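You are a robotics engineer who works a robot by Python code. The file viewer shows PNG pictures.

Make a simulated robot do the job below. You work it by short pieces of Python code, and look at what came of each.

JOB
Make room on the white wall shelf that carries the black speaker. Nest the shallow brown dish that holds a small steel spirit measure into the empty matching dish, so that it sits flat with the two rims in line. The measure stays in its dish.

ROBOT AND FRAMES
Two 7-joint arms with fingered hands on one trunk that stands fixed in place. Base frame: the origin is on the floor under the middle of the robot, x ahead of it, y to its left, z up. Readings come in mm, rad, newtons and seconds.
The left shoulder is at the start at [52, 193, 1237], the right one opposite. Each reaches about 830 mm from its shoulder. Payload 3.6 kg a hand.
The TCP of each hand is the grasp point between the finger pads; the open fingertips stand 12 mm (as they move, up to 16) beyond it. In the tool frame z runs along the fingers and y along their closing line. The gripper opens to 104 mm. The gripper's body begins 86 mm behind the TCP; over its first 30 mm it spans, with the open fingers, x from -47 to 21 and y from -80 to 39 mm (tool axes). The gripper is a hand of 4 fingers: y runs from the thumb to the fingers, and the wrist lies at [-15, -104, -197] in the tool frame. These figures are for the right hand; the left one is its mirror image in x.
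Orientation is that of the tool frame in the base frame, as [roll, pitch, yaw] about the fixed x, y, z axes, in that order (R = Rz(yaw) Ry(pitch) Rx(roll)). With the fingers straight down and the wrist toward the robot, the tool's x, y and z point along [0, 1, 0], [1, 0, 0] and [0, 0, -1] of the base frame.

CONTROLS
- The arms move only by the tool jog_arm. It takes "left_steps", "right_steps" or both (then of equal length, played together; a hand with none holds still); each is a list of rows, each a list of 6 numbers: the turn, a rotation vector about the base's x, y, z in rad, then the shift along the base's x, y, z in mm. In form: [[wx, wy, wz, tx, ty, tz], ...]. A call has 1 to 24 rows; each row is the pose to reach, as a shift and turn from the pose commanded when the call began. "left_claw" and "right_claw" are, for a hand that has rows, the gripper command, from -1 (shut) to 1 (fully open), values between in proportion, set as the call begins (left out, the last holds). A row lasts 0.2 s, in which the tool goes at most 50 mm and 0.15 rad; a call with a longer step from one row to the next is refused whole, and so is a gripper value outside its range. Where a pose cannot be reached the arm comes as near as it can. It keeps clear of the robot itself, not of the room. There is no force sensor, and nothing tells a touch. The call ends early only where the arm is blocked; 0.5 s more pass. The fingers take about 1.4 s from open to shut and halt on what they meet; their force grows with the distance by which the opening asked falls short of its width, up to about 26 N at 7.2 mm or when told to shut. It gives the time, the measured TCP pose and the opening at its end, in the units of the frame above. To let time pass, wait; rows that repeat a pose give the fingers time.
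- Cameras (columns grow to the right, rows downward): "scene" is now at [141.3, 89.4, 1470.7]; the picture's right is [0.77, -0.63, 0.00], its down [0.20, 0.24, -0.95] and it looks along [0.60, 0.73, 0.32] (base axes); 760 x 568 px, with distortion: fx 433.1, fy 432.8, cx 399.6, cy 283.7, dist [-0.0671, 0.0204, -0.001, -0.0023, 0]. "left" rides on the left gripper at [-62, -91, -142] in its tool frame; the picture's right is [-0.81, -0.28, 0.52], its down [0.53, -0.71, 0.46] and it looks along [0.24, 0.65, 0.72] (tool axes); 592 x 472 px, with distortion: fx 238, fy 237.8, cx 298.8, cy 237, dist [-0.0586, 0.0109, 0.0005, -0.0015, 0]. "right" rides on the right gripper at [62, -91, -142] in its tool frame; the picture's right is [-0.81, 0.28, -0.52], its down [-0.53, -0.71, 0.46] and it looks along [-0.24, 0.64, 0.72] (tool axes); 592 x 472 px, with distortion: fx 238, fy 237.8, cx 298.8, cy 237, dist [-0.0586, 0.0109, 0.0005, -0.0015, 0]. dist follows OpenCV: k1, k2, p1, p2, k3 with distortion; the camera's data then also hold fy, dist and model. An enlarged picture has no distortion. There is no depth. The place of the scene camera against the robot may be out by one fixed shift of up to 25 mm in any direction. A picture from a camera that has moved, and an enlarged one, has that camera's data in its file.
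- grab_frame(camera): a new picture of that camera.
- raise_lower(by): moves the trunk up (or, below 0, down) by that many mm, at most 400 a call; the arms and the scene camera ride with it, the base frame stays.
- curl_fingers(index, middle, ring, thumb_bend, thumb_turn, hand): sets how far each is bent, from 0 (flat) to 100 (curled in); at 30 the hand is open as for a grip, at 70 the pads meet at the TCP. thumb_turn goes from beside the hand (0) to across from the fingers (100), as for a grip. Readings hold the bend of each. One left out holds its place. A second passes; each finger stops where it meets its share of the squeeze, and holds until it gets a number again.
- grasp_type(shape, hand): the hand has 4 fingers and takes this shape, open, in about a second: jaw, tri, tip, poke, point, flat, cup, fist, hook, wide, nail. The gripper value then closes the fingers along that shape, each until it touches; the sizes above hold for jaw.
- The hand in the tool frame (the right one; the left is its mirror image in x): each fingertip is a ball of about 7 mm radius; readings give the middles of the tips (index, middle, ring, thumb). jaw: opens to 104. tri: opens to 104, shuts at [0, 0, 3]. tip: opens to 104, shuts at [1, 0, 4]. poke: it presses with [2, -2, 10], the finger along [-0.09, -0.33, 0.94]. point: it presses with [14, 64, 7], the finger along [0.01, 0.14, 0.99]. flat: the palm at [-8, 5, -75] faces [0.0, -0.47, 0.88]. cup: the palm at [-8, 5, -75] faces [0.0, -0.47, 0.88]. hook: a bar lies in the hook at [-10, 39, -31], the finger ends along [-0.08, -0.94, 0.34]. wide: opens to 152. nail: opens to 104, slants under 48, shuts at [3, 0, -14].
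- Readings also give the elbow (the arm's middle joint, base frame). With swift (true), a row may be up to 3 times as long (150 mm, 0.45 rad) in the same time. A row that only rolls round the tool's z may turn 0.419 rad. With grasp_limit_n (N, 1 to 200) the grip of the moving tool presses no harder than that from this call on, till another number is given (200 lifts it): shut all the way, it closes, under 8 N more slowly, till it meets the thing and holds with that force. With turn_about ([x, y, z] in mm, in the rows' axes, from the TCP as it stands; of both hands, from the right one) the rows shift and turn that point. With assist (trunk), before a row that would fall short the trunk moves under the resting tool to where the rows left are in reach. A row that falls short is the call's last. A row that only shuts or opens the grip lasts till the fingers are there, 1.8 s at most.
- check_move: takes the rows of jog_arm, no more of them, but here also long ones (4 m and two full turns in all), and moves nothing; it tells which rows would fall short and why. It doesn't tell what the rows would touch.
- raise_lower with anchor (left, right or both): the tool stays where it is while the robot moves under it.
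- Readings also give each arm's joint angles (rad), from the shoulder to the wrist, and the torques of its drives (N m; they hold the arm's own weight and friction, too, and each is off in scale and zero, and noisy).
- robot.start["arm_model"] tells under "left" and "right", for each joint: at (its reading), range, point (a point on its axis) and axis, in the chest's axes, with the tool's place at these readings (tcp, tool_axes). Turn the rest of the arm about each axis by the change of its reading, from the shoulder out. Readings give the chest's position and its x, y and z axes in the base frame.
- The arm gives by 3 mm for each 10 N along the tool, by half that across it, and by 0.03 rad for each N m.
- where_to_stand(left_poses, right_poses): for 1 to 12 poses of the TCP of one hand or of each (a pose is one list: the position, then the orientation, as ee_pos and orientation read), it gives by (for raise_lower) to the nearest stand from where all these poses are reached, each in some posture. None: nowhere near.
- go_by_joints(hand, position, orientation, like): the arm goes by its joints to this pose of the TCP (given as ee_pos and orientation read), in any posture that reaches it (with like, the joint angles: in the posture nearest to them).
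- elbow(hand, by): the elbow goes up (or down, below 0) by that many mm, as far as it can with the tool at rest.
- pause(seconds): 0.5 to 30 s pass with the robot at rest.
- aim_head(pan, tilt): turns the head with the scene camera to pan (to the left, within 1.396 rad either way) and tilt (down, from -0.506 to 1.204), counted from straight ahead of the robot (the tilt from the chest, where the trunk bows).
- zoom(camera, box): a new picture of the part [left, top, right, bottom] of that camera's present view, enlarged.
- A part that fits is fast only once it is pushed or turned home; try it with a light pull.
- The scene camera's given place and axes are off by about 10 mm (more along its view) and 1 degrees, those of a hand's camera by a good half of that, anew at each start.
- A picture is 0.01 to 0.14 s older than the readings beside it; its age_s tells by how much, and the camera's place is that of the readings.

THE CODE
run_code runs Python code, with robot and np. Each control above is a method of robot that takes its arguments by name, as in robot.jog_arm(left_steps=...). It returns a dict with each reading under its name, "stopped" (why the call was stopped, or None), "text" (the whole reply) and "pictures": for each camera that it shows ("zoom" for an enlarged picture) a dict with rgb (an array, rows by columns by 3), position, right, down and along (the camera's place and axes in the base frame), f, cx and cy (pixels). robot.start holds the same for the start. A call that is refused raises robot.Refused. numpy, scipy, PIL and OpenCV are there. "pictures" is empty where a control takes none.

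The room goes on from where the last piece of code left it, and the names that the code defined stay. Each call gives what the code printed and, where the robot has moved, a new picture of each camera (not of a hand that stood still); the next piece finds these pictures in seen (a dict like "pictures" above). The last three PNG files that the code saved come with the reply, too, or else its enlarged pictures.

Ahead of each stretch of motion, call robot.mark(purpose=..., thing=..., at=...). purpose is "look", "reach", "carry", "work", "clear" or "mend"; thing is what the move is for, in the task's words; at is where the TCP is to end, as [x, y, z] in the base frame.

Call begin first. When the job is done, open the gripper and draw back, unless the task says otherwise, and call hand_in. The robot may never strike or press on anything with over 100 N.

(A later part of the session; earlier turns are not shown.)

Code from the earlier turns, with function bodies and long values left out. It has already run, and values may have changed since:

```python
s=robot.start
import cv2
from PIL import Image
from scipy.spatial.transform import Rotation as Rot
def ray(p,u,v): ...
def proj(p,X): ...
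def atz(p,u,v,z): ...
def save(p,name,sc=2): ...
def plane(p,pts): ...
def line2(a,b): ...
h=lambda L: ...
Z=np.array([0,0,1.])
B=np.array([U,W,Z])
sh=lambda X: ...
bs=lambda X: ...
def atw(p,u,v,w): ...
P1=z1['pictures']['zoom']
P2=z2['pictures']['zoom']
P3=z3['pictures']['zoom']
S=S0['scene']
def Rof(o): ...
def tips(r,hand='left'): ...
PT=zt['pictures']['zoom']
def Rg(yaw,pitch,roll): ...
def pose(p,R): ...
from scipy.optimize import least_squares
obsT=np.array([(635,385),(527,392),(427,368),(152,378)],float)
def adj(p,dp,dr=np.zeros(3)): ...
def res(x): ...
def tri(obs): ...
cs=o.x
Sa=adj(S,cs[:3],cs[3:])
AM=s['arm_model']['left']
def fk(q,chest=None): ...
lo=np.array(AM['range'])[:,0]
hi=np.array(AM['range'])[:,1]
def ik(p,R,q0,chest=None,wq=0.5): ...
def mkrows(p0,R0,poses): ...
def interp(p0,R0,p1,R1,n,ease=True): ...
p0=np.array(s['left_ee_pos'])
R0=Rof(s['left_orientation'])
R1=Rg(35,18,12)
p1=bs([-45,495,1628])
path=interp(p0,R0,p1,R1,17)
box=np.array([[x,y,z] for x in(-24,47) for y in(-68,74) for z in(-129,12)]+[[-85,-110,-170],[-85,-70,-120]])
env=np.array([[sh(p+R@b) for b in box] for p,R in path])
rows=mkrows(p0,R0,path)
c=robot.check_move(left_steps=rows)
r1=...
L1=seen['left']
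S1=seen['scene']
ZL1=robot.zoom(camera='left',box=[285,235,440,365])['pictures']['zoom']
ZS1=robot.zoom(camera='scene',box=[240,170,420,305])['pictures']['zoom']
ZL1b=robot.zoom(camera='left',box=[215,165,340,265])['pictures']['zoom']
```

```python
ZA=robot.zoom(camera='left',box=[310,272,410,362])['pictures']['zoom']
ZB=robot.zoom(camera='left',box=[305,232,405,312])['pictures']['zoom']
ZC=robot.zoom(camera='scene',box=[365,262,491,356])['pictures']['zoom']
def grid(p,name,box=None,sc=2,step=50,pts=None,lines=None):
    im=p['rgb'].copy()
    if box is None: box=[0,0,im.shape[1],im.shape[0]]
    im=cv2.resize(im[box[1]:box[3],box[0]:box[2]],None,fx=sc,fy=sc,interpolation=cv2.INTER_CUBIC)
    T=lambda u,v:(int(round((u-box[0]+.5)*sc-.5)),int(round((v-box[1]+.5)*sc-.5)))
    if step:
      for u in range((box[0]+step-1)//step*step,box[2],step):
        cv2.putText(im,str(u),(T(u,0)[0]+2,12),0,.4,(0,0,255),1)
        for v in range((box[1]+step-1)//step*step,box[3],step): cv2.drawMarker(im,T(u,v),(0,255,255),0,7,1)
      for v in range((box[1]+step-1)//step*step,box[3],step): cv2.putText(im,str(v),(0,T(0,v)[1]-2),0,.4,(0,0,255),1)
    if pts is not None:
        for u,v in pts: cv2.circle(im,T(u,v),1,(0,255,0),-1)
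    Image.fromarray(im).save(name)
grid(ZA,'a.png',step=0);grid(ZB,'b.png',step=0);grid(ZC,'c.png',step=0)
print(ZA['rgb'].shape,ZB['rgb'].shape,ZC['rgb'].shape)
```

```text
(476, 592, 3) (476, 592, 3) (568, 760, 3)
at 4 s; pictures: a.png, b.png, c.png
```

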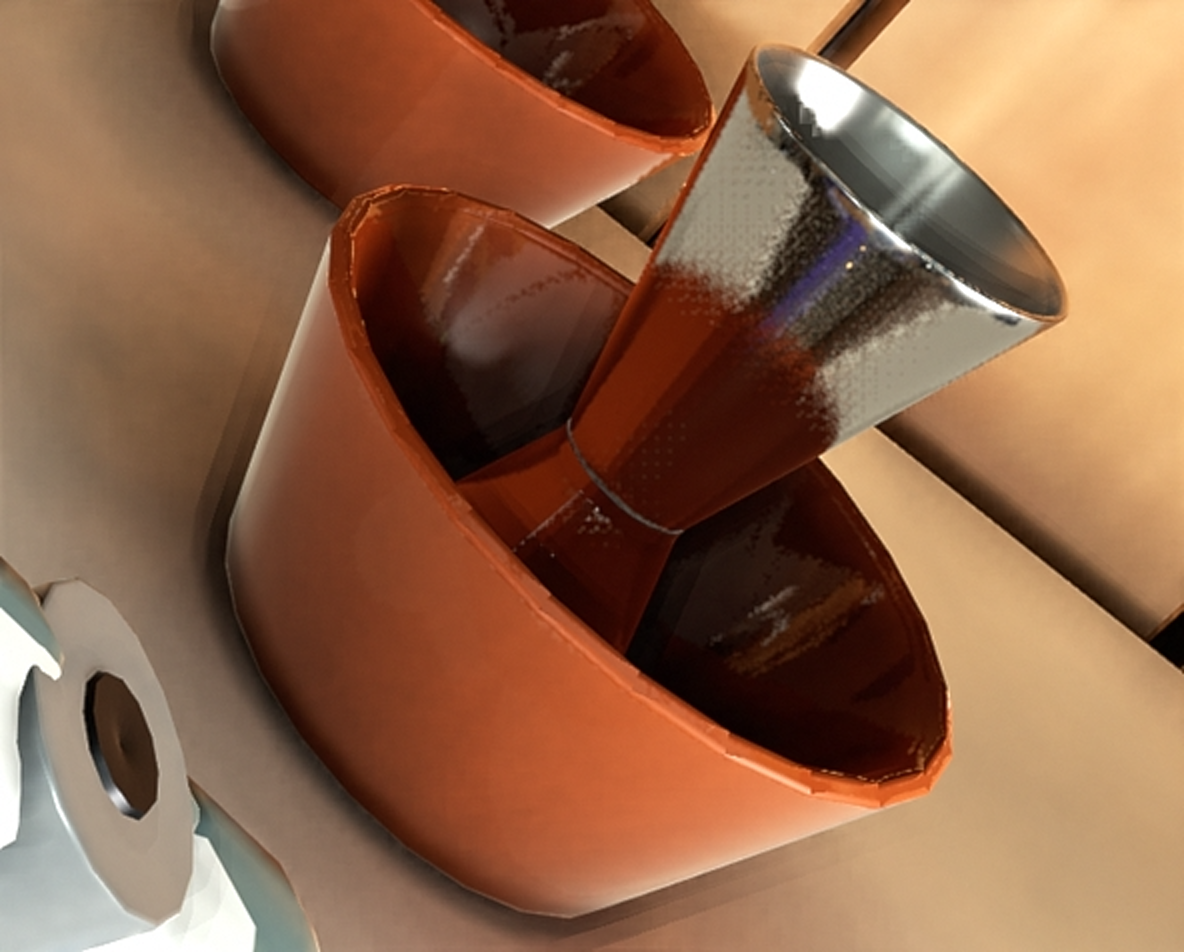

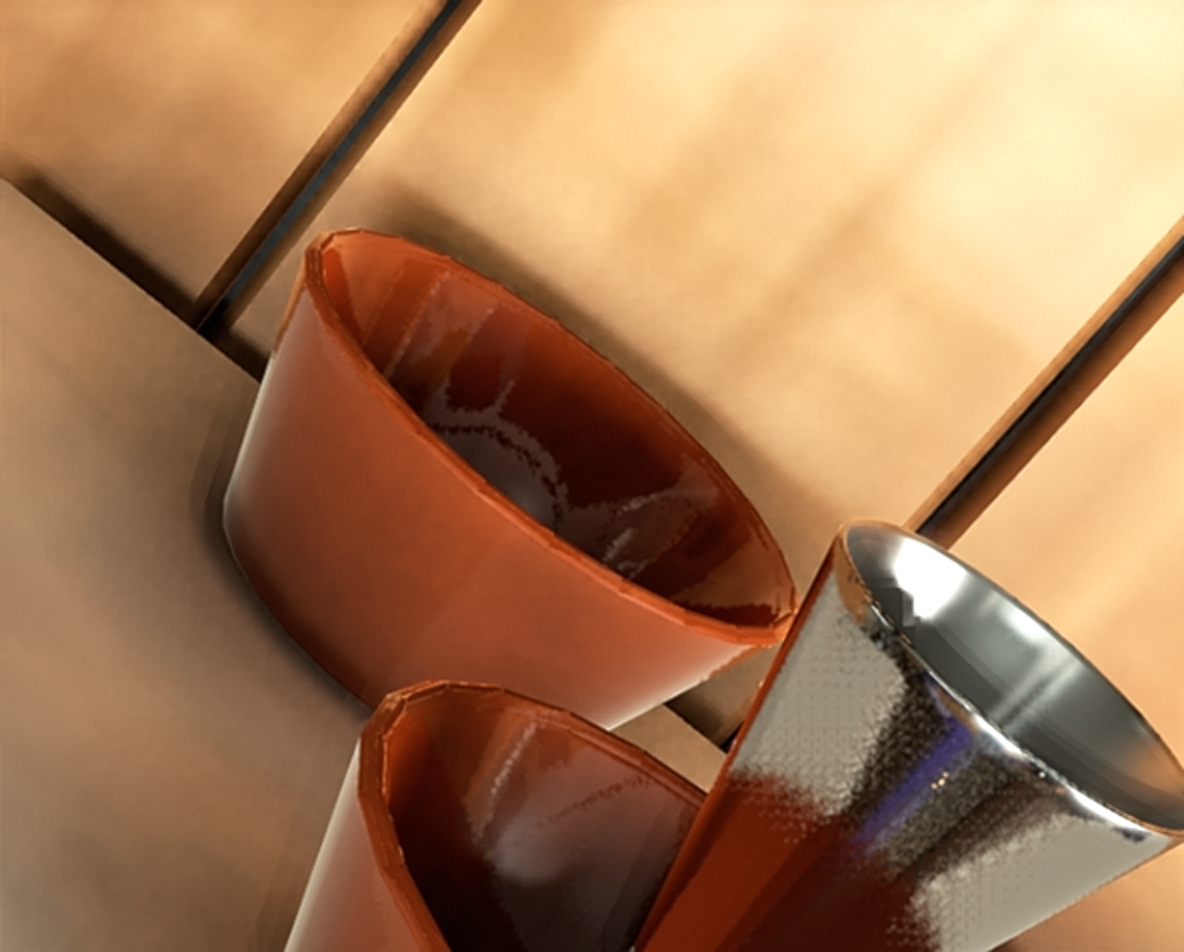

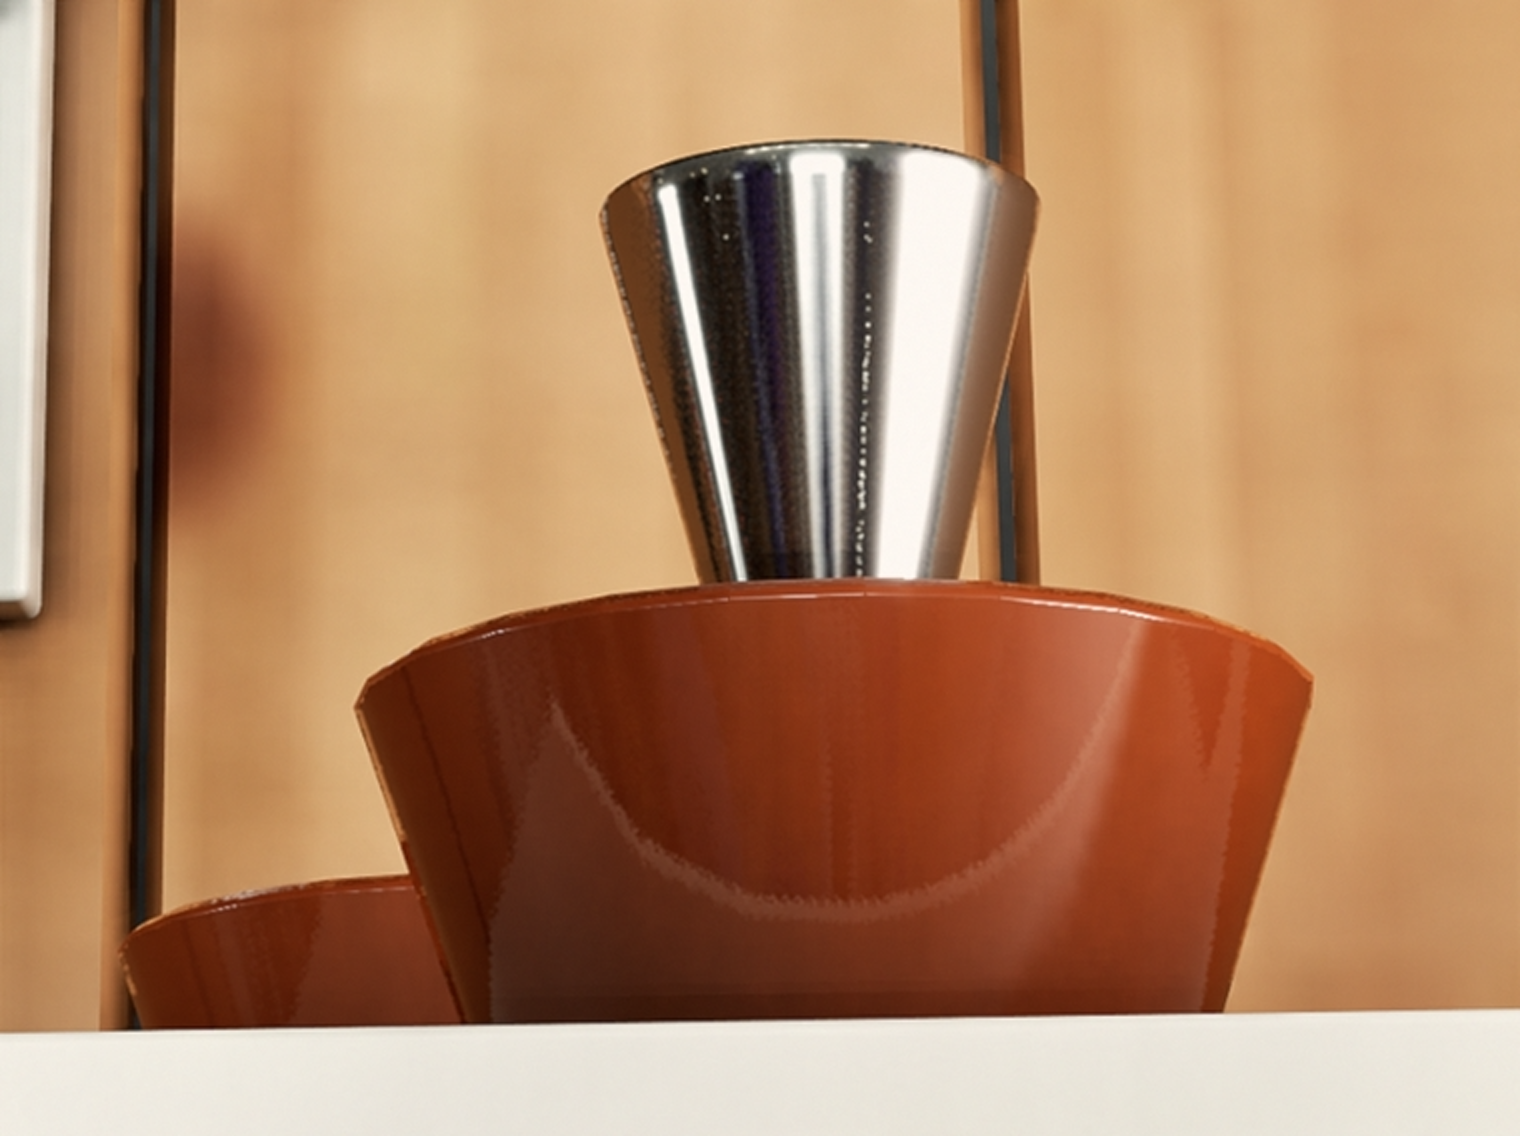

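```python
def adjh(p,r,dp,dr):
    R=Rof(r['left_orientation']);return adj(p,R@dp,R@dr)
h2=lambda L:np.array(L,float)/2-.25
def circ(c,R,z,e=(0,0),n=240,tilt=(0,0)):
    t=np.linspace(0,2*np.pi,n+1);rr=R+e[0]*np.cos(2*t)+e[1]*np.sin(2*t)
    dx=rr*np.cos(t);dy=rr*np.sin(t)
    return np.stack([c[0]+dx,c[1]+dy,z+tilt[0]*dx+tilt[1]*dy],1)@B
def dcurve(p,C,pts):
    q=proj(p,C);a=q[:-1];d=q[1:]-a;out=[]
    for x in pts:
        t=np.clip(((x-a)*d).sum(1)/(d*d).sum(1),0,1);v=x-a-t[:,None]*d;i=np.argmin((v*v).sum(1))
        out.append(np.sign(d[i,0]*v[i,1]-d[i,1]*v[i,0])*np.linalg.norm(v[i]))
    return np.array(out)
def dline(p,A,Bp,pts):
    return dcurve(p,np.linspace(A,Bp,40),pts)
rimA_L=h2([(345,207),(357,195),(392,184),(450,190),(510,209),(575,243),(630,280),(822,459),(868,519),(905,578),(932,636),(947,690),(953,752),(930,793),(883,809),(331,235),(328,275),(345,335),(385,425),(450,505),(540,606),(630,688),(725,754),(810,795)])
baseA_L=h2([(227,560),(234,610),(262,675),(310,745),(375,818),(450,875),(525,911),(570,917)])
rimB_L=h2([(308,246),(326,232),(360,227),(410,238),(470,268),(540,311),(620,368),(700,444),(760,518),(790,578),(796,608),(778,643),(305,282),(330,335),(385,412),(470,492),(560,556),(650,610),(740,644)])
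baseB_L=h2([(223,520),(235,560),(270,613),(320,665),(365,703)])
rimA_S=h2([(356,706),(368,680),(430,640),(510,613),(600,594),(700,582),(850,577),(1000,581),(1130,596),(1215,617),(1280,646),(1313,680)])
rimB_S=h2([(120,955),(130,932),(200,901),(300,881),(400,875)])
jig_L=h2([(752,52),(775,43),(830,60),(900,110),(970,172),(1030,234),(1062,280),(1068,308),(1050,322),(980,303),(900,246),(820,168),(765,95)])
jig_S=h2([(600,215),(612,190),(680,157),(760,142),(830,139),(920,145),(990,162),(1035,187),(1041,205)])
names='sx sy sz srx sry srz hx hy hz hrx hry hrz zs wf ang wb ul Au Aw Bu Bw R H rb Ju Jw JR Jz e1 e2 f1 f2 th'.split()
x0=np.array(list(cs)+[0]*6+[1542,567,0,790,-105,29,615,-8,715,43,37,32,29,615,20,1625,0,0,0,0,16.])
def shelfpt(v,u,w,z): 
    a=v['ang'];return bs([u*np.cos(a)-(w-567)*np.sin(a),567+u*np.sin(a)+(w-567)*np.cos(a),z])
extra=[]
def resid(x,oval=True,det=False):
    v=dict(zip(names,x));Sc=lambda p:adj(p,x[:3],x[3:6]);Hc=lambda p,r:adjh(p,r,x[6:9],x[9:12])
    eA=(v['e1'],v['e2']);eB=(v['f1'],v['f2']);A=(v['Au'],v['Aw']);Bc=(v['Bu'],v['Bw']);zr=v['zs']+v['H']
    o={}
    o['prior']=np.concatenate([x[:3]/16,x[3:6]/.012,x[6:9]/3.5,x[9:12]/.007,x[28:32]/(5 if oval else .01)])
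    o['tipS0']=((proj(Sc(PT),tips(s))-obsT)/7).ravel()
    o['tipS1']=((proj(Sc(ZS1),tips(r1))-[(277,302),(246,364),(202,412),(597,274)])/6).ravel()
    o['tipL']=((proj(Hc(ZL1b,r1),tips(r1)[:3])-[(326,281),(259,328),(180,359)])/5).ravel()
    o['rimA_L']=dcurve(Hc(ZA,r1),circ(A,v['R'],zr,eA),rimA_L)/2.5
    o['baseA_L']=dcurve(Hc(ZA,r1),circ(A,v['rb'],v['zs'],np.array(eA)*.8),baseA_L)/2.5
    o['rimB_L']=dcurve(Hc(ZB,r1),circ(Bc,v['R'],zr,eB),rimB_L)/2.5
    o['baseB_L']=dcurve(Hc(ZB,r1),circ(Bc,v['rb'],v['zs'],np.array(eB)*.8),baseB_L)/2.5
    o['rimA_S']=dcurve(Sc(ZC),circ(A,v['R'],zr+.5,eA),rimA_S)/2.5
    o['rimB_S']=dcurve(Sc(ZC),circ(Bc,v['R'],zr+.5,eB),rimB_S)/2.5
    J=circ((v['Ju'],v['Jw']),v['JR'],v['Jz'])
    o['jL']=dcurve(Hc(ZA,r1),J,jig_L)/2;o['jS']=dcurve(Sc(ZC),J,jig_S)/2
    F=lambda u,z=0,w=None:shelfpt(v,u,v['wf'] if w is None else w,v['zs']+z)
    o['edgeS']=np.concatenate([dline(Sc(ZC),F(-150),F(200),h2([(0,1033),(1519,1009)])),dline(Sc(P2),F(100),F(500),np.array([(230,292),(750,284)])),
        dline(Sc(P2),F(100,-v['th']),F(500,-v['th']),np.array([(230,359),(750,352)])),
        (proj(Sc(P1),[F(v['ul']),F(v['ul'],-v['th'])])-[(103,201),(99,266)]).ravel(),(proj(Sc(P1),[F(v['ul'],-v['th'],v['wb'])])-[(318,353)]).ravel()/3,
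        dline(Sc(P2),F(100,-v['th'],v['wb']),F(700,-v['th'],v['wb']),np.array([(300,448),(750,444)]))])/1.5
    o['edgeL0']=np.concatenate([dline(Hc(P3,s),F(0),F(900),np.array([(145,474),(465,0)])),dline(Hc(P3,s),F(0,-v['th']),F(900,-v['th']),np.array([(197,474),(503,0)]))])/3
    o['backL1']=np.concatenate([(proj(Hc(ZL1,r1),[F(v['ul'],0,v['wb'])])-[(83,43)]).ravel(),dline(Hc(ZL1,r1),F(-100,0,v['wb']),F(400,0,v['wb']),np.array([(487,360),(590,446)]))])/2
    o['box']=np.concatenate([np.concatenate(tri([(Sc(P2),*a),(Hc(P3,s),*b)])[1])/3 for a,b in [((261,257),(155,350)),((505,253),(233,251)),((687,256),(272,185))]])
    for i,f in enumerate(extra): o['x%d'%i]=f(v,Sc,Hc)
    return o if det else np.concatenate(list(o.values()))
xs=np.array([.001 if n in('srx','sry','srz','hrx','hry','hrz','ang') else 1 for n in names])
def fit(oval,x0):
    o=least_squares(lambda y:resid(x0+y*xs,oval),np.zeros(len(x0)),diff_step=None,loss='soft_l1',f_scale=2,jac='2-point',max_nfev=60)
    x=x0+o.x*xs;sd=np.sqrt(np.diag(np.linalg.inv(o.jac.T@o.jac)))*xs
    print('cost',round(o.cost,1),' '.join(f'{n}={a:.3f}({b:.3f})' if abs(b)<.05 else f'{n}={a:.1f}({b:.1f})' for n,a,b in zip(names,x,sd)))
    print({k:round(float(np.sqrt((a**2).mean())),2) for k,a in resid(x,oval,True).items()});return x
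xr=fit(False,x0);xo=fit(True,xr)
```

```text
cost 20.4 sx=-10.5(1.3) sy=-24.4(0.9) sz=-4.2(0.9) srx=-0.004(0.001) sry=-0.001(0.002) srz=-0.005(0.003) hx=0.2(0.9) hy=2.3(1.0) hz=1.7(1.1) hrx=0.007(0.004) hry=0.007(0.003) hrz=-0.001(0.003) zs=1541.6(0.6) wf=565.2(2.4) ang=-0.017(0.008) wb=797.1(3.9) ul=-103.3(1.3) Au=39.9(0.6) Aw=625.6(1.6) Bu=-1.5(0.9) Bw=750.9(2.5) R=45.6(0.3) H=41.0(0.5) rb=32.4(0.6) Ju=39.8(0.6) Jw=624.9(1.7) JR=21.7(0.2) Jz=1632.1(0.5) e1=-0.000(0.010) e2=-0.000(0.010) f1=-0.000(0.010) f2=-0.000(0.010) th=15.9(0.3)
{'prior': 0.59, 'tipS0': 0.8, 'tipS1': 0.54, 'tipL': 0.58, 'rimA_L': 0.39, 'baseA_L': 0.26, 'rimB_L': 0.53, 'baseB_L': 0.22, 'rimA_S': 0.52, 'rimB_S': 0.44, 'jL': 0.59, 'jS': 0.18, 'edgeS': 0.23, 'edgeL0': 0.4, 'backL1': 0.93, 'box': 0.62}
cost 18.7 sx=-10.9(1.4) sy=-24.2(0.9) sz=-4.1(0.9) srx=-0.004(0.002) sry=-0.000(0.002) srz=-0.006(0.003) hx=0.5(1.0) hy=1.9(1.1) hz=1.6(1.1) hrx=0.006(0.004) hry=0.006(0.003) hrz=0.000(0.003) zs=1541.7(0.6) wf=565.8(2.5) ang=-0.017(0.008) wb=798.2(4.3) ul=-103.4(1.3) Au=40.0(0.6) Aw=626.3(1.8) Bu=-1.5(0.9) Bw=752.2(3.0) R=46.0(0.4) H=40.9(0.5) rb=32.7(0.7) Ju=40.0(0.6) Jw=625.2(1.8) JR=21.7(0.2) Jz=1632.2(0.5) e1=-0.4(0.3) e2=-0.0(0.3) f1=-0.7(0.4) f2=-0.1(0.5) th=15.9(0.3)
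{'prior': 0.56, 'tipS0': 0.77, 'tipS1': 0.52, 'tipL': 0.59, 'rimA_L': 0.41, 'baseA_L': 0.31, 'rimB_L': 0.39, 'baseB_L': 0.21, 'rimA_S': 0.45, 'rimB_S': 0.4, 'jL': 0.62, 'jS': 0.18, 'edgeS': 0.25, 'edgeL0': 0.33, 'backL1': 0.88, 'box': 0.64}
at 4 s; pictures: none, as the robot has not moved
```

```python
x=xr;Sc=lambda p:adj(p,x[:3],x[3:6]);Hc=lambda p,r:adjh(p,r,x[6:9],x[9:12])
def intool(p,r):
    R=Rof(r['left_orientation']);q=dict(p);q['position']=R.T@(p['position']-np.array(r['left_ee_pos']))
    for k in('right','down','along'):q[k]=R.T@p[k]
    return q
a0=intool(Sc(PT),s);a00=intool(Sc(S),s);a1=intool(Sc(ZS1),r1);a11=intool(Sc(S1),r1);hl=intool(Hc(L1,r1),r1)
for n,ob in dict(thMCP=[(a00,531.5,300),(a1,350,93)],thIP=[(a0,172,182),(a1,498,200)],thT=[(a0,152,378),(a1,597,274)],
   iP=[(a0,566,115),(a1,185,190)],iD=[(a0,608,280),(a1,241,260)],iT=[(a0,635,385),(a1,277,302)],
   mD=[(a0,520,290),(a1,188,325)],mT=[(a0,527,392),(a1,246,364)],rP=[(a0,371,112),(a1,55,315)],rD=[(a0,412,265),(a1,141,375)],rT=[(a0,427,368),(a1,202,412)]).items():
    X,e=tri(ob);print(n,X.round(1),np.round(e,1).ravel())
ZK=robot.zoom(camera='left',box=[255,35,445,225])['pictures']['zoom']
ZH=robot.zoom(camera='scene',box=[130,0,410,210])['pictures']['zoom']
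ZG=robot.zoom(camera='scene',box=[270,135,510,315])['pictures']['zoom']
```

```text
thMCP [ -3.5 -43.2 -53.6] [-0.5  1.  -1.3 -2.9]
thIP [ -1.6 -52.9 -20. ] [ 2.  -3.9  1.5  2.6]
thT [ -0.7 -59.3   3.4] [ 0.6 -1.1  0.5  0.7]
iP [ -7.7  43.9 -37.6] [-0.6  1.2 -0.3 -0.7]
iD [ -6.6  52.9 -13.4] [ 0.9 -1.9  0.8  1.4]
iT [-6.  57.9  2.1] [ 1.  -2.1  0.8  1.4]
mD [ 11.3  61.4 -13.3] [ 0.9 -1.9  0.8  1.4]
mT [11.5 58.8  3. ] [ 0.6 -1.2  0.6  0.9]
rP [ 30.5  55.1 -44.4] [-0.5  0.9 -0.3 -0.6]
rD [ 28.8  59.7 -18.3] [ 0.3 -0.6  0.4  0.6]
rT [27.9 58.7 -1.1] [ 0.5 -1.   0.5  0.8]
at 4 s; pictures: 029_zoom.png, 030_zoom.png, 031_zoom.png
```

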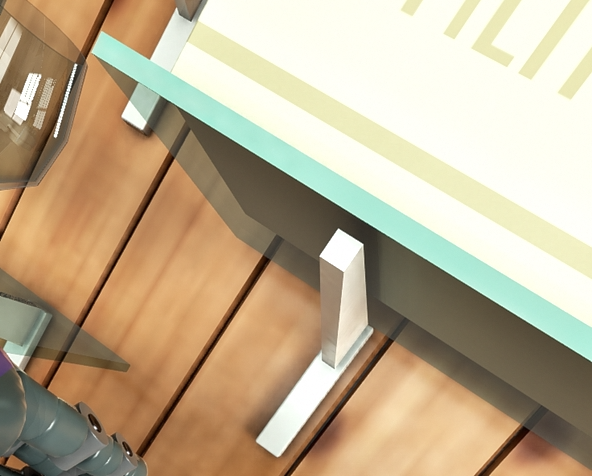

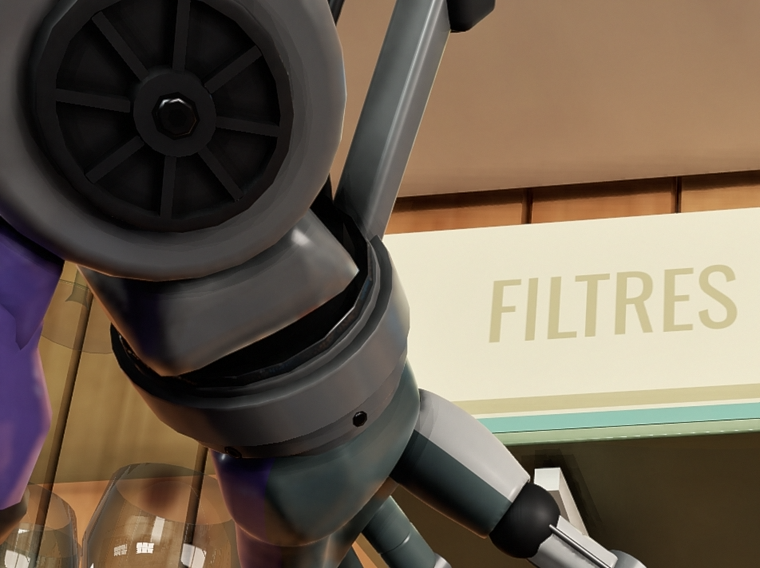

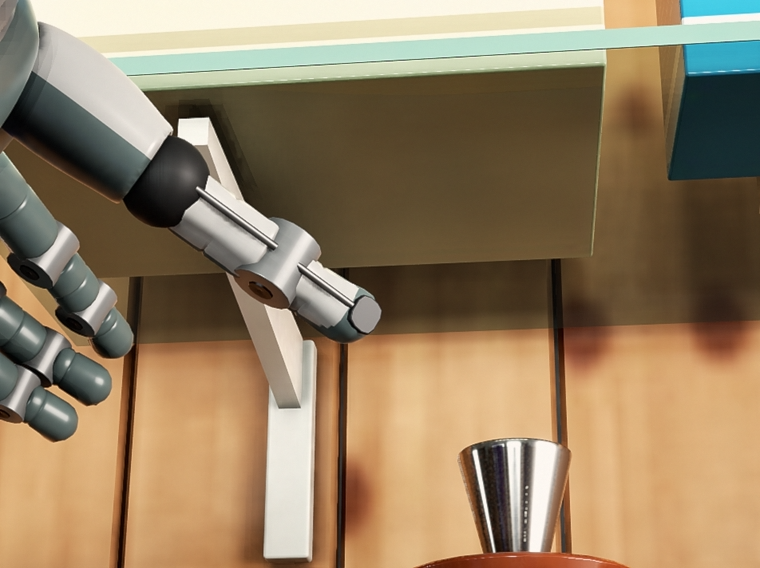

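```python
k=Hc(ZK,r1);g=Sc(ZG)
for n,a,b in [('strut front top L',(338,229),(179,119)),('strut front top R',(363,244),(208,118)),('strut wall bottom L',(323,361),(277,408)),('strut wall bottom R',(336,369),(301,407)),('plate bottom L',(256,441),(264,559)),('plate bottom R',(278,458),(309,559))]:
    X,e=tri([(k,*a),(g,*b)]);print(n,sh(X).round(1),np.round(e,1).ravel())
X,d=line2(plane(k,[(92,52),(590,360)]),plane(g,[(130,76),(758,40)]));print('glass lower front edge',sh(X),sh(d))
print('glass left end',sh(atw(k,92,52,sh(X)[1])))
# camera body of the left hand, in the tool frame, from the start picture
c0=np.array([-62,-91,-142.]);print('cam centre in start pic',proj(a00,c0)*2,'in second',proj(a11,c0))
for u,v in [(1148,48),(1130,72),(1062,85),(1037,0),(1146,0)]:
    d=ray(a00,u/2,v/2);t=(c0-a00['position'])@d;print((a00['position']+t*d).round())
```

```text
strut front top L [ -86.1  584.5 1760.9] [-1.4 -0.6  1.6 -0.1]
strut front top R [ -74.7  585.1 1761.1] [-1.8 -0.6  1.9 -0.3]
strut wall bottom L [ -84.8  794.6 1720.7] [-2.  -0.7  3.  -0.6]
strut wall bottom R [ -72.8  796.1 1721.4] [-1.4 -0.4  2.  -0.4]
plate bottom L [ -90.8  801.4 1640.5] [-0.9 -0.4  1.7 -0.2]
plate bottom R [ -67.7  801.2 1639.9] [-0.7 -0.3  1.2 -0.2]
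glass lower front edge [  12.936  555.476 1761.587] [ 1.    -0.011 -0.004]
glass left end [-197.699  555.476 1761.864]
cam centre in start pic [[1122.115  115.051]] in second [[306.076  19.415]]
[ -72.  -96. -150.]
[ -67.  -95. -147.]
[ -55. -102. -148.]
[ -60. -116. -159.]
[ -76. -101. -155.]
at 4 s; pictures: none, as the robot has not moved
```

```python
v=dict(zip(names,xr))
RG=Rg(28,14,6.2);M=np.array([5.3,1.5,5.0])
print('up in tool',RG.T@Z)
tcp=lambda c:bs(c)-RG@M
zr=v['zs']+v['H'];A=np.array([v['Au'],v['Aw']]);Bc=np.array([v['Bu'],v['Bw']])
hov=tcp([A[0]-11,A[1]-18,zr+16]);gr=tcp([*A,zr-6]);li=tcp([*A,zr+41]);ov=tcp([*Bc,zr+41]);pl=tcp([*Bc,zr+4])
pc,Rc=np.array(r1['left_ee_pos']),Rof(r1['left_orientation'])
q=np.array(r1['left_joint angles']);ch=(r1['chest position'],r1['chest axes'])
for n,p in dict(hov=hov,gr=gr,li=li,ov=ov,pl=pl).items():
    q,e=ik(p,RG,q,ch);P=fk(q,ch)[2];el,wr=sh(P[3]),sh(P[5])
    f=np.linspace(el,wr,21);d=np.sqrt(np.maximum(-103-f[:,0],0)**2+np.maximum(565-f[:,1],0)**2+np.maximum(np.abs(f[:,2]-1534)-8,0)**2)
    print(n,sh(p).round(),q,round(e,1),el.round(),wr.round(),'forearm axis to shelf',d.min().round(),d.argmin(),'camtop',sh(p+RG@[-85,-91,-165]).round())
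path=interp(pc,Rc,hov,RG,8)
print(robot.check_move(left_steps=mkrows(pc,Rc,path+[(p,RG) for p in(gr,li,ov,pl)]))['text'])
```

```text
up in tool [-0.965  0.105 -0.242]
hov [  29.  603. 1605.] [ 0.355  2.416  0.757  1.597  1.113 -1.626  2.473] 0.0 [-218.  326. 1483.] [  27.  381. 1627.] forearm axis to shelf 202.0 18 camtop [  50.  431. 1717.]
gr [  40.  621. 1583.] [ 0.313  2.395  0.735  1.631  1.077 -1.603  2.533] 0.0 [-215.  337. 1477.] [  38.  399. 1605.] forearm axis to shelf 178.0 20 camtop [  61.  449. 1695.]
li [  40.  621. 1630.] [ 0.285  2.484  0.775  1.421  1.124 -1.564  2.404] 0.0 [-193.  326. 1493.] [  38.  399. 1652.] forearm axis to shelf 197.0 17 camtop [  61.  449. 1742.]
ov [  -1.  747. 1630.] [ 0.09   2.443  0.745  1.012  1.085 -1.246  2.196] 0.0 [-168.  367. 1472.] [  -4.  524. 1652.] forearm axis to shelf 103.0 15 camtop [  20.  575. 1742.]
pl [  -1.  747. 1593.] [ 0.135  2.35   0.705  1.216  1.009 -1.28   2.318] 0.0 [-194.  373. 1457.] [  -4.  524. 1615.] forearm axis to shelf 80.0 18 camtop [  20.  575. 1705.]
every row is in reach
left fingertips at the last pose, as now bent (base frame): [[518.0, 584.0, 1603.0], [514.0, 586.0, 1587.0], [506.0, 586.0, 1571.0], [546.0, 472.0, 1585.0]]
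at 4 s; pictures: scene
```

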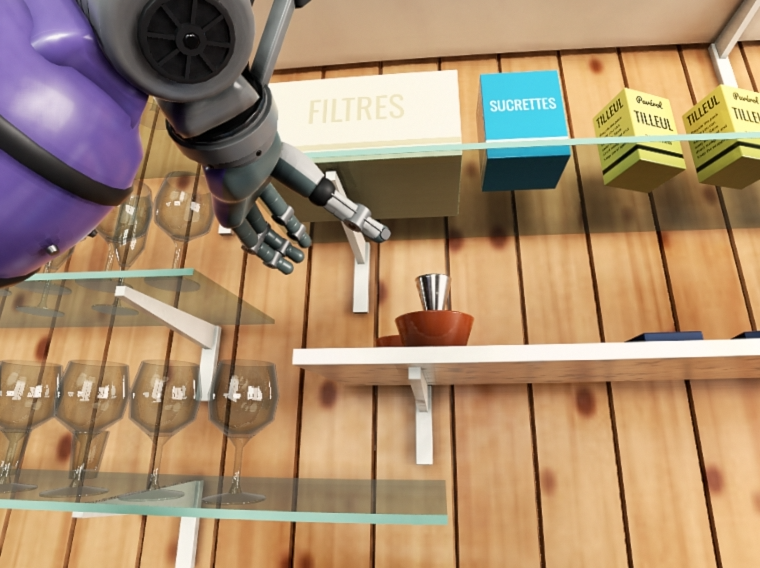

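```python
robot.mark(purpose='reach',thing='brown dish with the spirit measure',at=list(map(float,gr)))
r2=robot.jog_arm(left_steps=mkrows(pc,Rc,path),grasp_limit_n=14);print(r2['text'])
print(sh(r2['left_ee_pos']),sh(hov),Rot.from_matrix(Rof(r2['left_orientation'])@RG.T).as_rotvec())
print([sh(t).round(1) for t in tips(r2)])
```

```text
t: 6.0
left_ee_pos: [447.3, 405.8, 1604.7]
left_orientation: [2.733, 1.301, 3.013]
left_gripper_width: 103.5
left_shape: jaw
left_bend: [30.0, 30.0, 30.0, 30.0, 97.0]
left_fingertips: [[-6.1, 58.2, 2.8], [10.8, 59.1, 3.6], [28.3, 59.7, -0.1], [-0.2, -58.8, 2.1]]
left_joint angles: [0.363, 2.421, 0.744, 1.604, 1.122, -1.62, 2.477]
left_joint torques: [6.0, 8.89, 3.44, -3.89, -0.69, 0.37, -0.1]
left_elbow: [71.7, 382.1, 1481.4]
right_ee_pos: [350.0, -107.7, 1474.8]
right_orientation: [3.14, -0.001, 1.571]
right_gripper_width: 103.6
right_shape: jaw
right_bend: [30.0, 30.0, 30.0, 30.0, 97.0]
right_fingertips: [[5.8, 57.6, 3.3], [-11.4, 58.4, 4.9], [-27.4, 59.1, 0.2], [-0.5, -59.5, 3.0]]
right_joint angles: [2.927, 0.548, -1.321, 1.484, 1.848, -2.009, 1.037]
right_joint torques: [8.32, -1.62, 3.03, -3.17, -0.46, 0.41, 0.07]
right_elbow: [201.5, -331.8, 1479.0]
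left joints allow a turn about the tool's z of: [2.094, -1.047]
trunk travel left (down, up): [-464.0, 72.0]
chest position: [32.1, -0.4, 1243.7]
chest axes: [[0.9321, 0.0, -0.3621], [0.0, 1.0, 0.0], [0.3621, 0.0, 0.9321]]
head pan, tilt: [0.885, -0.321]
[  29.345  603.227 1604.7  ] [  29.048  603.476 1604.754] [ 0.     0.003 -0.003]
[array([ -18.3,  635.3, 1616.1]), array([ -22.3,  633.7, 1599.7]), array([ -28.2,  628. , 1583.8]), array([  81.1,  576.1, 1598.2])]
at 6 s; pictures: scene, left
```

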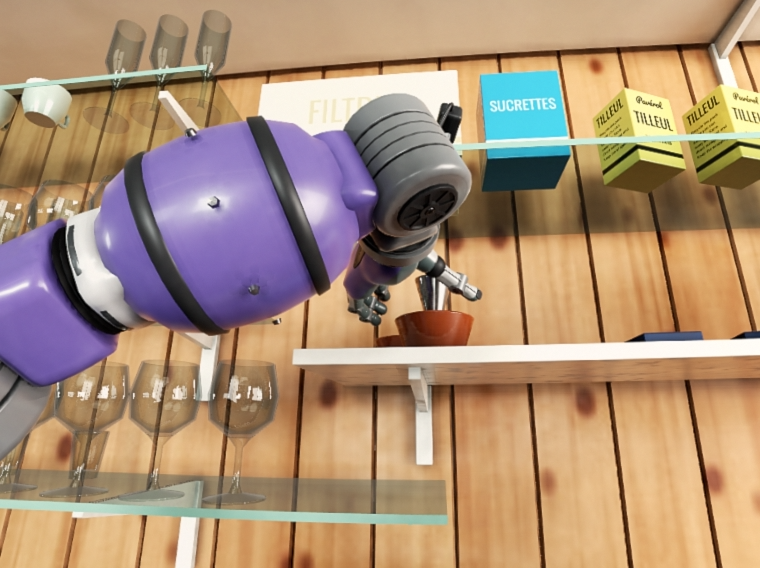

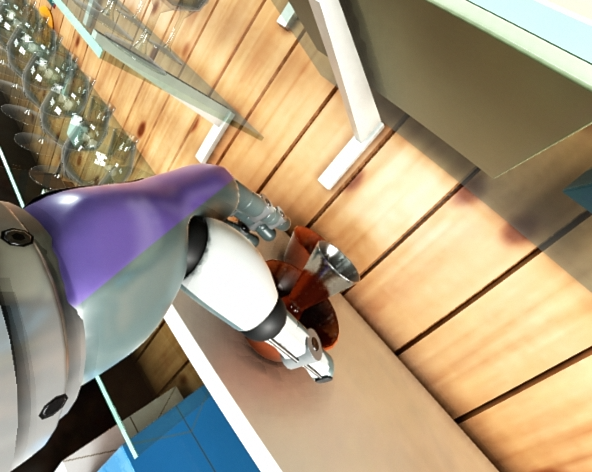

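```python
L2=seen['left'];S2=seen['scene']
ZA2=robot.zoom(camera='left',box=[235,215,375,385])['pictures']['zoom']
ZD2=robot.zoom(camera='left',box=[265,212,369,296])['pictures']['zoom']
ZS2=robot.zoom(camera='scene',box=[345,250,495,362])['pictures']['zoom']
def model(v):
    A=(v['Au'],v['Aw']);Bc=(v['Bu'],v['Bw']);zr=v['zs']+v['H']
    return np.concatenate([circ(A,v['R'],zr,n=60),circ(A,v['rb'],v['zs'],n=40),circ(Bc,v['R'],zr,n=60),circ((v['Ju'],v['Jw']),v['JR'],v['Jz'],n=40)])
grid(ZA2,'a.png',step=0,pts=proj(Hc(ZA2,r2),np.concatenate([model(v),tips(r2)])))
grid(ZD2,'b.png',step=0,pts=proj(Hc(ZD2,r2),np.concatenate([model(v),tips(r2)])))
grid(ZS2,'c.png',step=0,pts=proj(Sc(ZS2),np.concatenate([model(v),tips(r2)])))
print(proj(Sc(ZS2),tips(r2))*2)
```

```text
[[ 407.512  468.78 ]
 [ 370.576  598.497]
 [ 311.377  719.585]
 [1287.036  449.322]]
at 6 s; pictures: a.png, b.png, c.png
```

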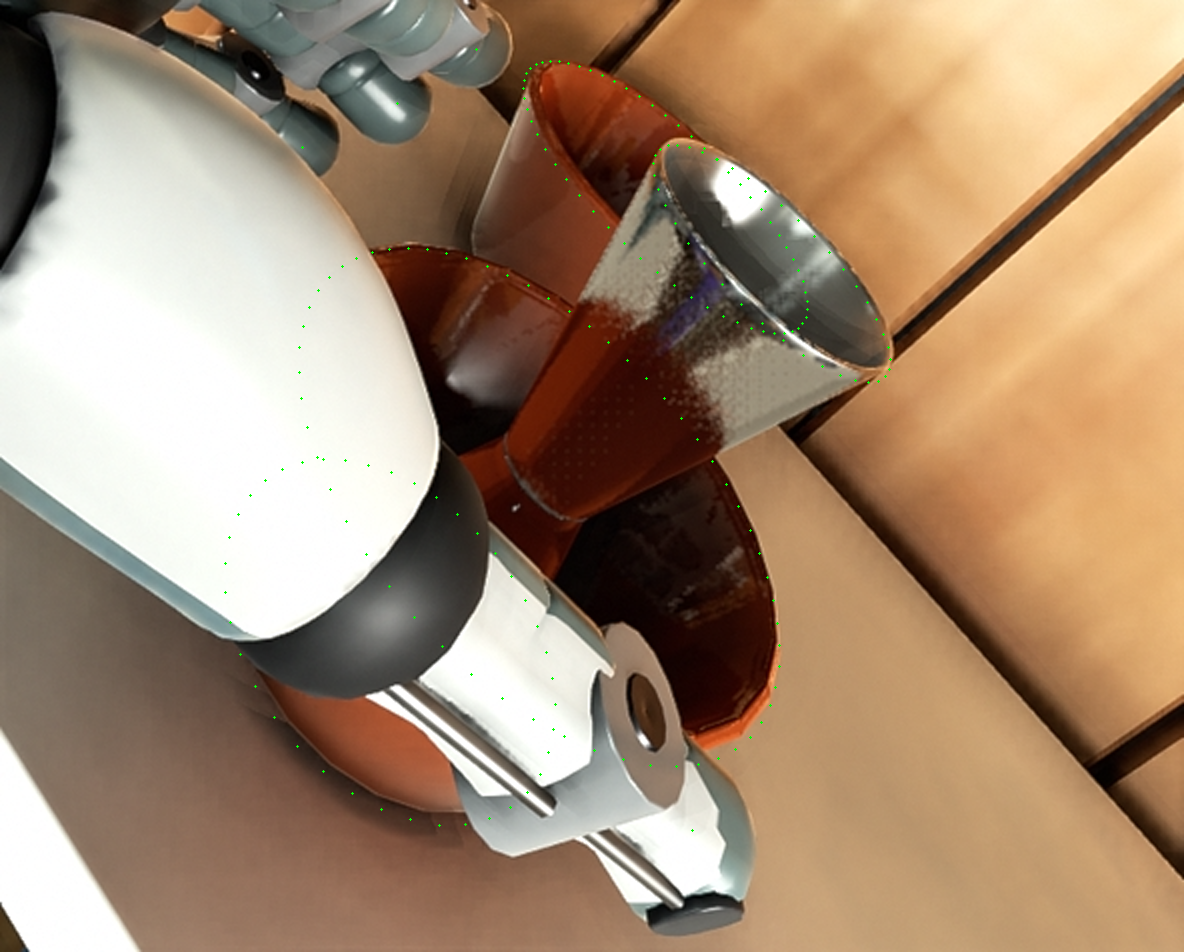

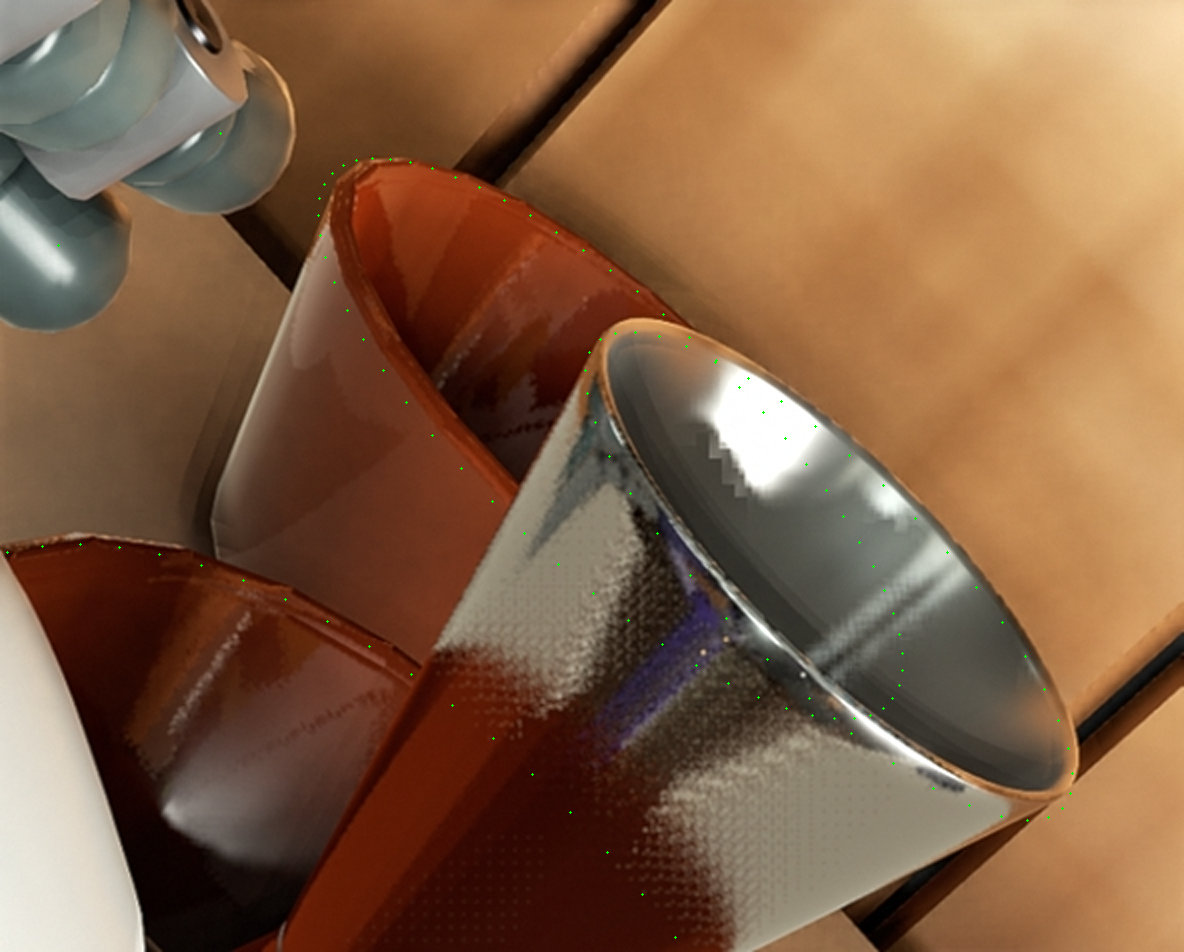

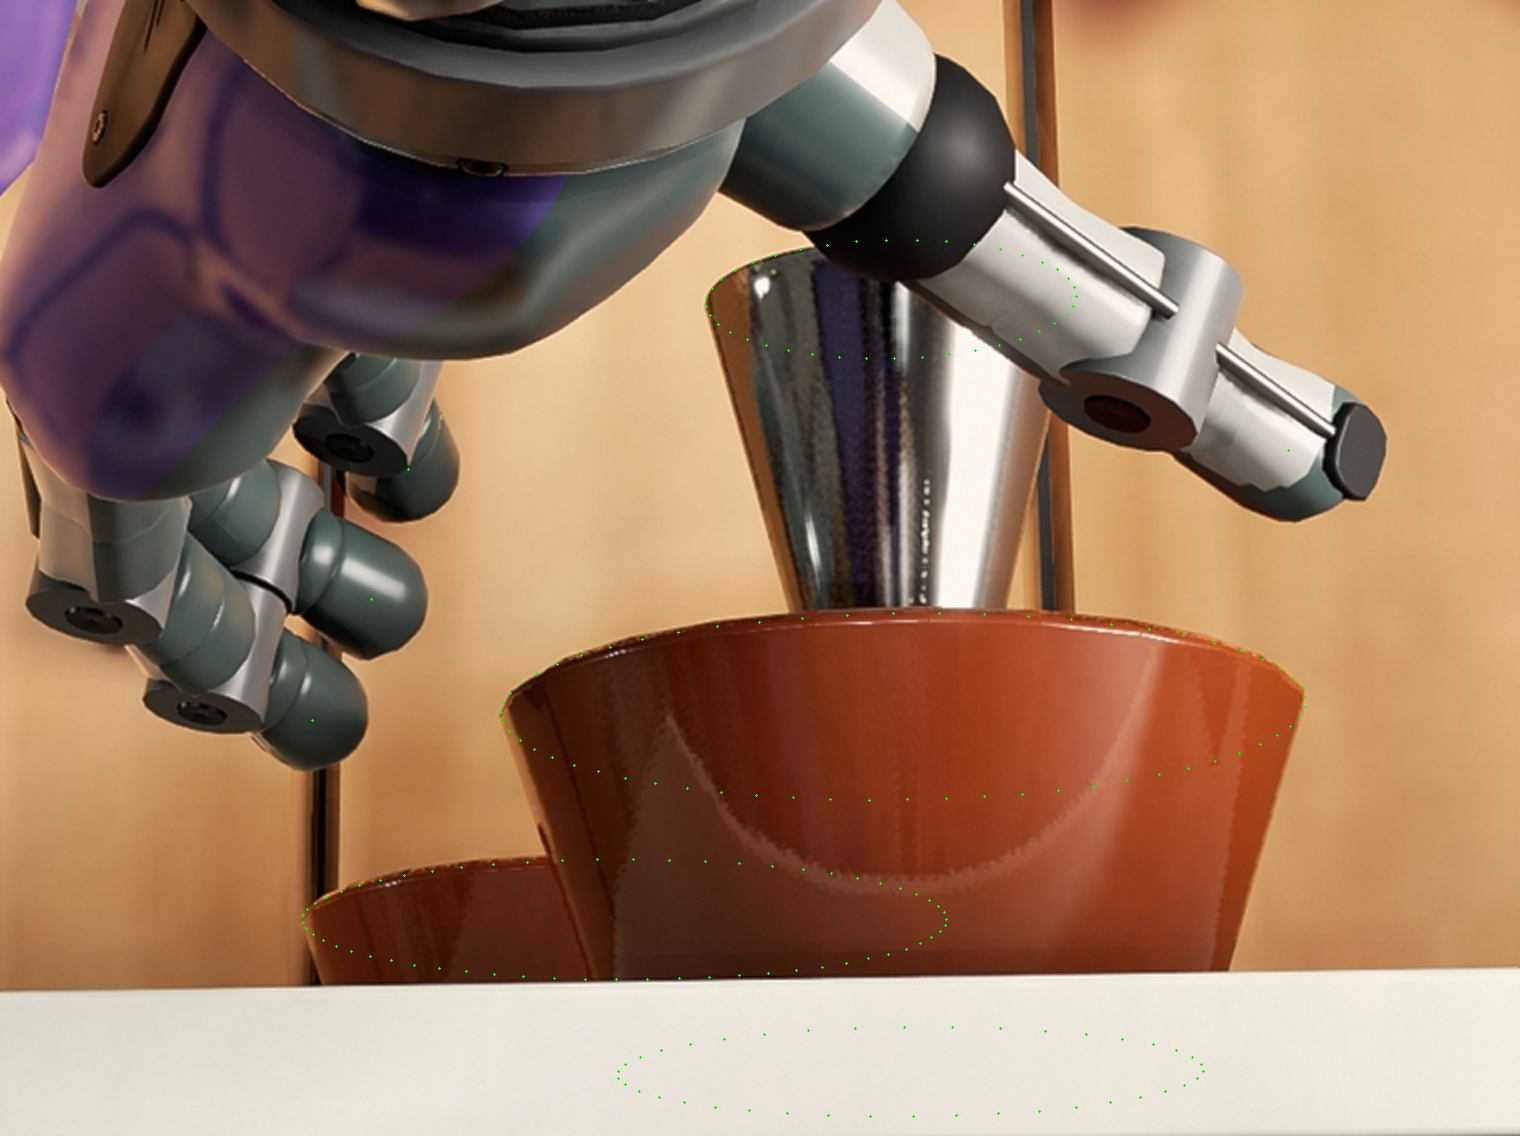

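```python
def ex2(v,Sc,Hc):
    A=(v['Au'],v['Aw']);Bc=(v['Bu'],v['Bw']);zr=v['zs']+v['H'];J=circ((v['Ju'],v['Jw']),v['JR'],v['Jz'])
    a=Hc(ZA2,r2);b=Hc(ZD2,r2)
    return np.concatenate([
      dcurve(a,circ(A,v['R'],zr),h2([(372,251),(412,242),(470,252),(525,276),(572,306),(722,462),(750,515),(768,565),(777,615),(777,660),(768,706),(742,736)]))/2.5,
      dcurve(a,circ(A,v['rb'],v['zs']),h2([(258,672),(285,720),(330,768),(385,800),(425,811)]))/2.5,
      dcurve(b,circ(Bc,v['R'],zr),h2([(330,200),(355,167),(395,157),(460,170),(540,212),(620,265),(685,320),(335,255),(375,340),(430,420),(490,492)]))/3,
      dcurve(b,circ(Bc,v['rb'],v['zs']),h2([(211,520),(215,550)]))/3,
      dcurve(b,J,h2([(600,340),(635,318),(700,333),(780,378),(870,450),(960,545),(1035,648),(1074,735),(1070,785),(1030,798),(920,757),(800,670),(700,565),(620,445)]))/3,
      (proj(Sc(ZS2),tips(r2))-h2([(404,468),(371,598),(311,716),(1291,450)])).ravel()/3])
extra.append(ex2)
xr2=fit(False,xr)
```

```text
cost 31.2 sx=-10.0(1.2) sy=-24.7(0.8) sz=-3.6(0.8) srx=-0.004(0.001) sry=0.001(0.001) srz=-0.003(0.002) hx=0.5(0.7) hy=1.4(0.7) hz=3.0(0.7) hrx=-0.001(0.002) hry=0.003(0.001) hrz=-0.003(0.002) zs=1541.6(0.4) wf=565.1(2.3) ang=-0.006(0.006) wb=802.9(2.3) ul=-103.1(1.1) Au=39.7(0.3) Aw=627.9(0.8) Bu=-2.4(0.5) Bw=754.4(1.0) R=45.8(0.2) H=41.3(0.4) rb=32.1(0.6) Ju=39.5(0.3) Jw=627.2(0.8) JR=21.8(0.2) Jz=1632.6(0.3) e1=-0.000(0.010) e2=0.000(0.010) f1=-0.000(0.010) f2=0.000(0.010) th=15.9(0.3)
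{'prior': 0.52, 'tipS0': 0.76, 'tipS1': 0.59, 'tipL': 0.69, 'rimA_L': 0.42, 'baseA_L': 0.22, 'rimB_L': 0.64, 'baseB_L': 0.16, 'rimA_S': 0.55, 'rimB_S': 0.45, 'jL': 0.71, 'jS': 0.3, 'edgeS': 0.27, 'edgeL0': 0.56, 'backL1': 1.1, 'box': 0.72, 'x0': 0.52}
at 6 s; pictures: none, as the robot has not moved
```

```python
x=xr2;v=dict(zip(names,x));zr=v['zs']+v['H'];A=np.array([v['Au'],v['Aw']]);Bc=np.array([v['Bu'],v['Bw']])
RG=Rg(28,14,7.2);M=np.array([5.3,1.2,2.5])
gr=bs([*A,zr-5.8])-RG@M
pc,Rc=np.array(r2['left_ee_pos']),Rof(r2['left_orientation'])
robot.mark(purpose='reach',thing='brown dish with the spirit measure',at=list(map(float,gr)))
r3=robot.jog_arm(left_steps=mkrows(pc,Rc,interp(pc,Rc,gr,RG,5)))
print(r3['stopped'],sh(r3['left_ee_pos']),sh(gr),Rot.from_matrix(Rof(r3['left_orientation'])@RG.T).as_rotvec())
print([(sh(t)-[*A,zr]).round(1) for t in tips(r3)])
ZA3=robot.zoom(camera='left',box=[215,195,375,395])['pictures']['zoom']
ZS3=robot.zoom(camera='scene',box=[355,255,505,367])['pictures']['zoom']
grid(ZA3,'a.png',step=0,pts=proj(Hc(ZA3,r3),np.concatenate([model(v),tips(r3)])))
grid(ZS3,'c.png',step=0,pts=proj(Sc(ZS3),np.concatenate([model(v),tips(r3)])))
```

```text
None [  42.638  626.844 1580.9  ] [  40.777  625.919 1582.695] [-0.004  0.001  0.002]
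[array([-44.7,  30.9,  10. ]), array([-48.8,  29.4,  -6.3]), array([-54.9,  23.8, -22.2]), array([ 54.7, -28. ,  -9.3])]
at 7 s; pictures: scene, left, a.png, c.png
```

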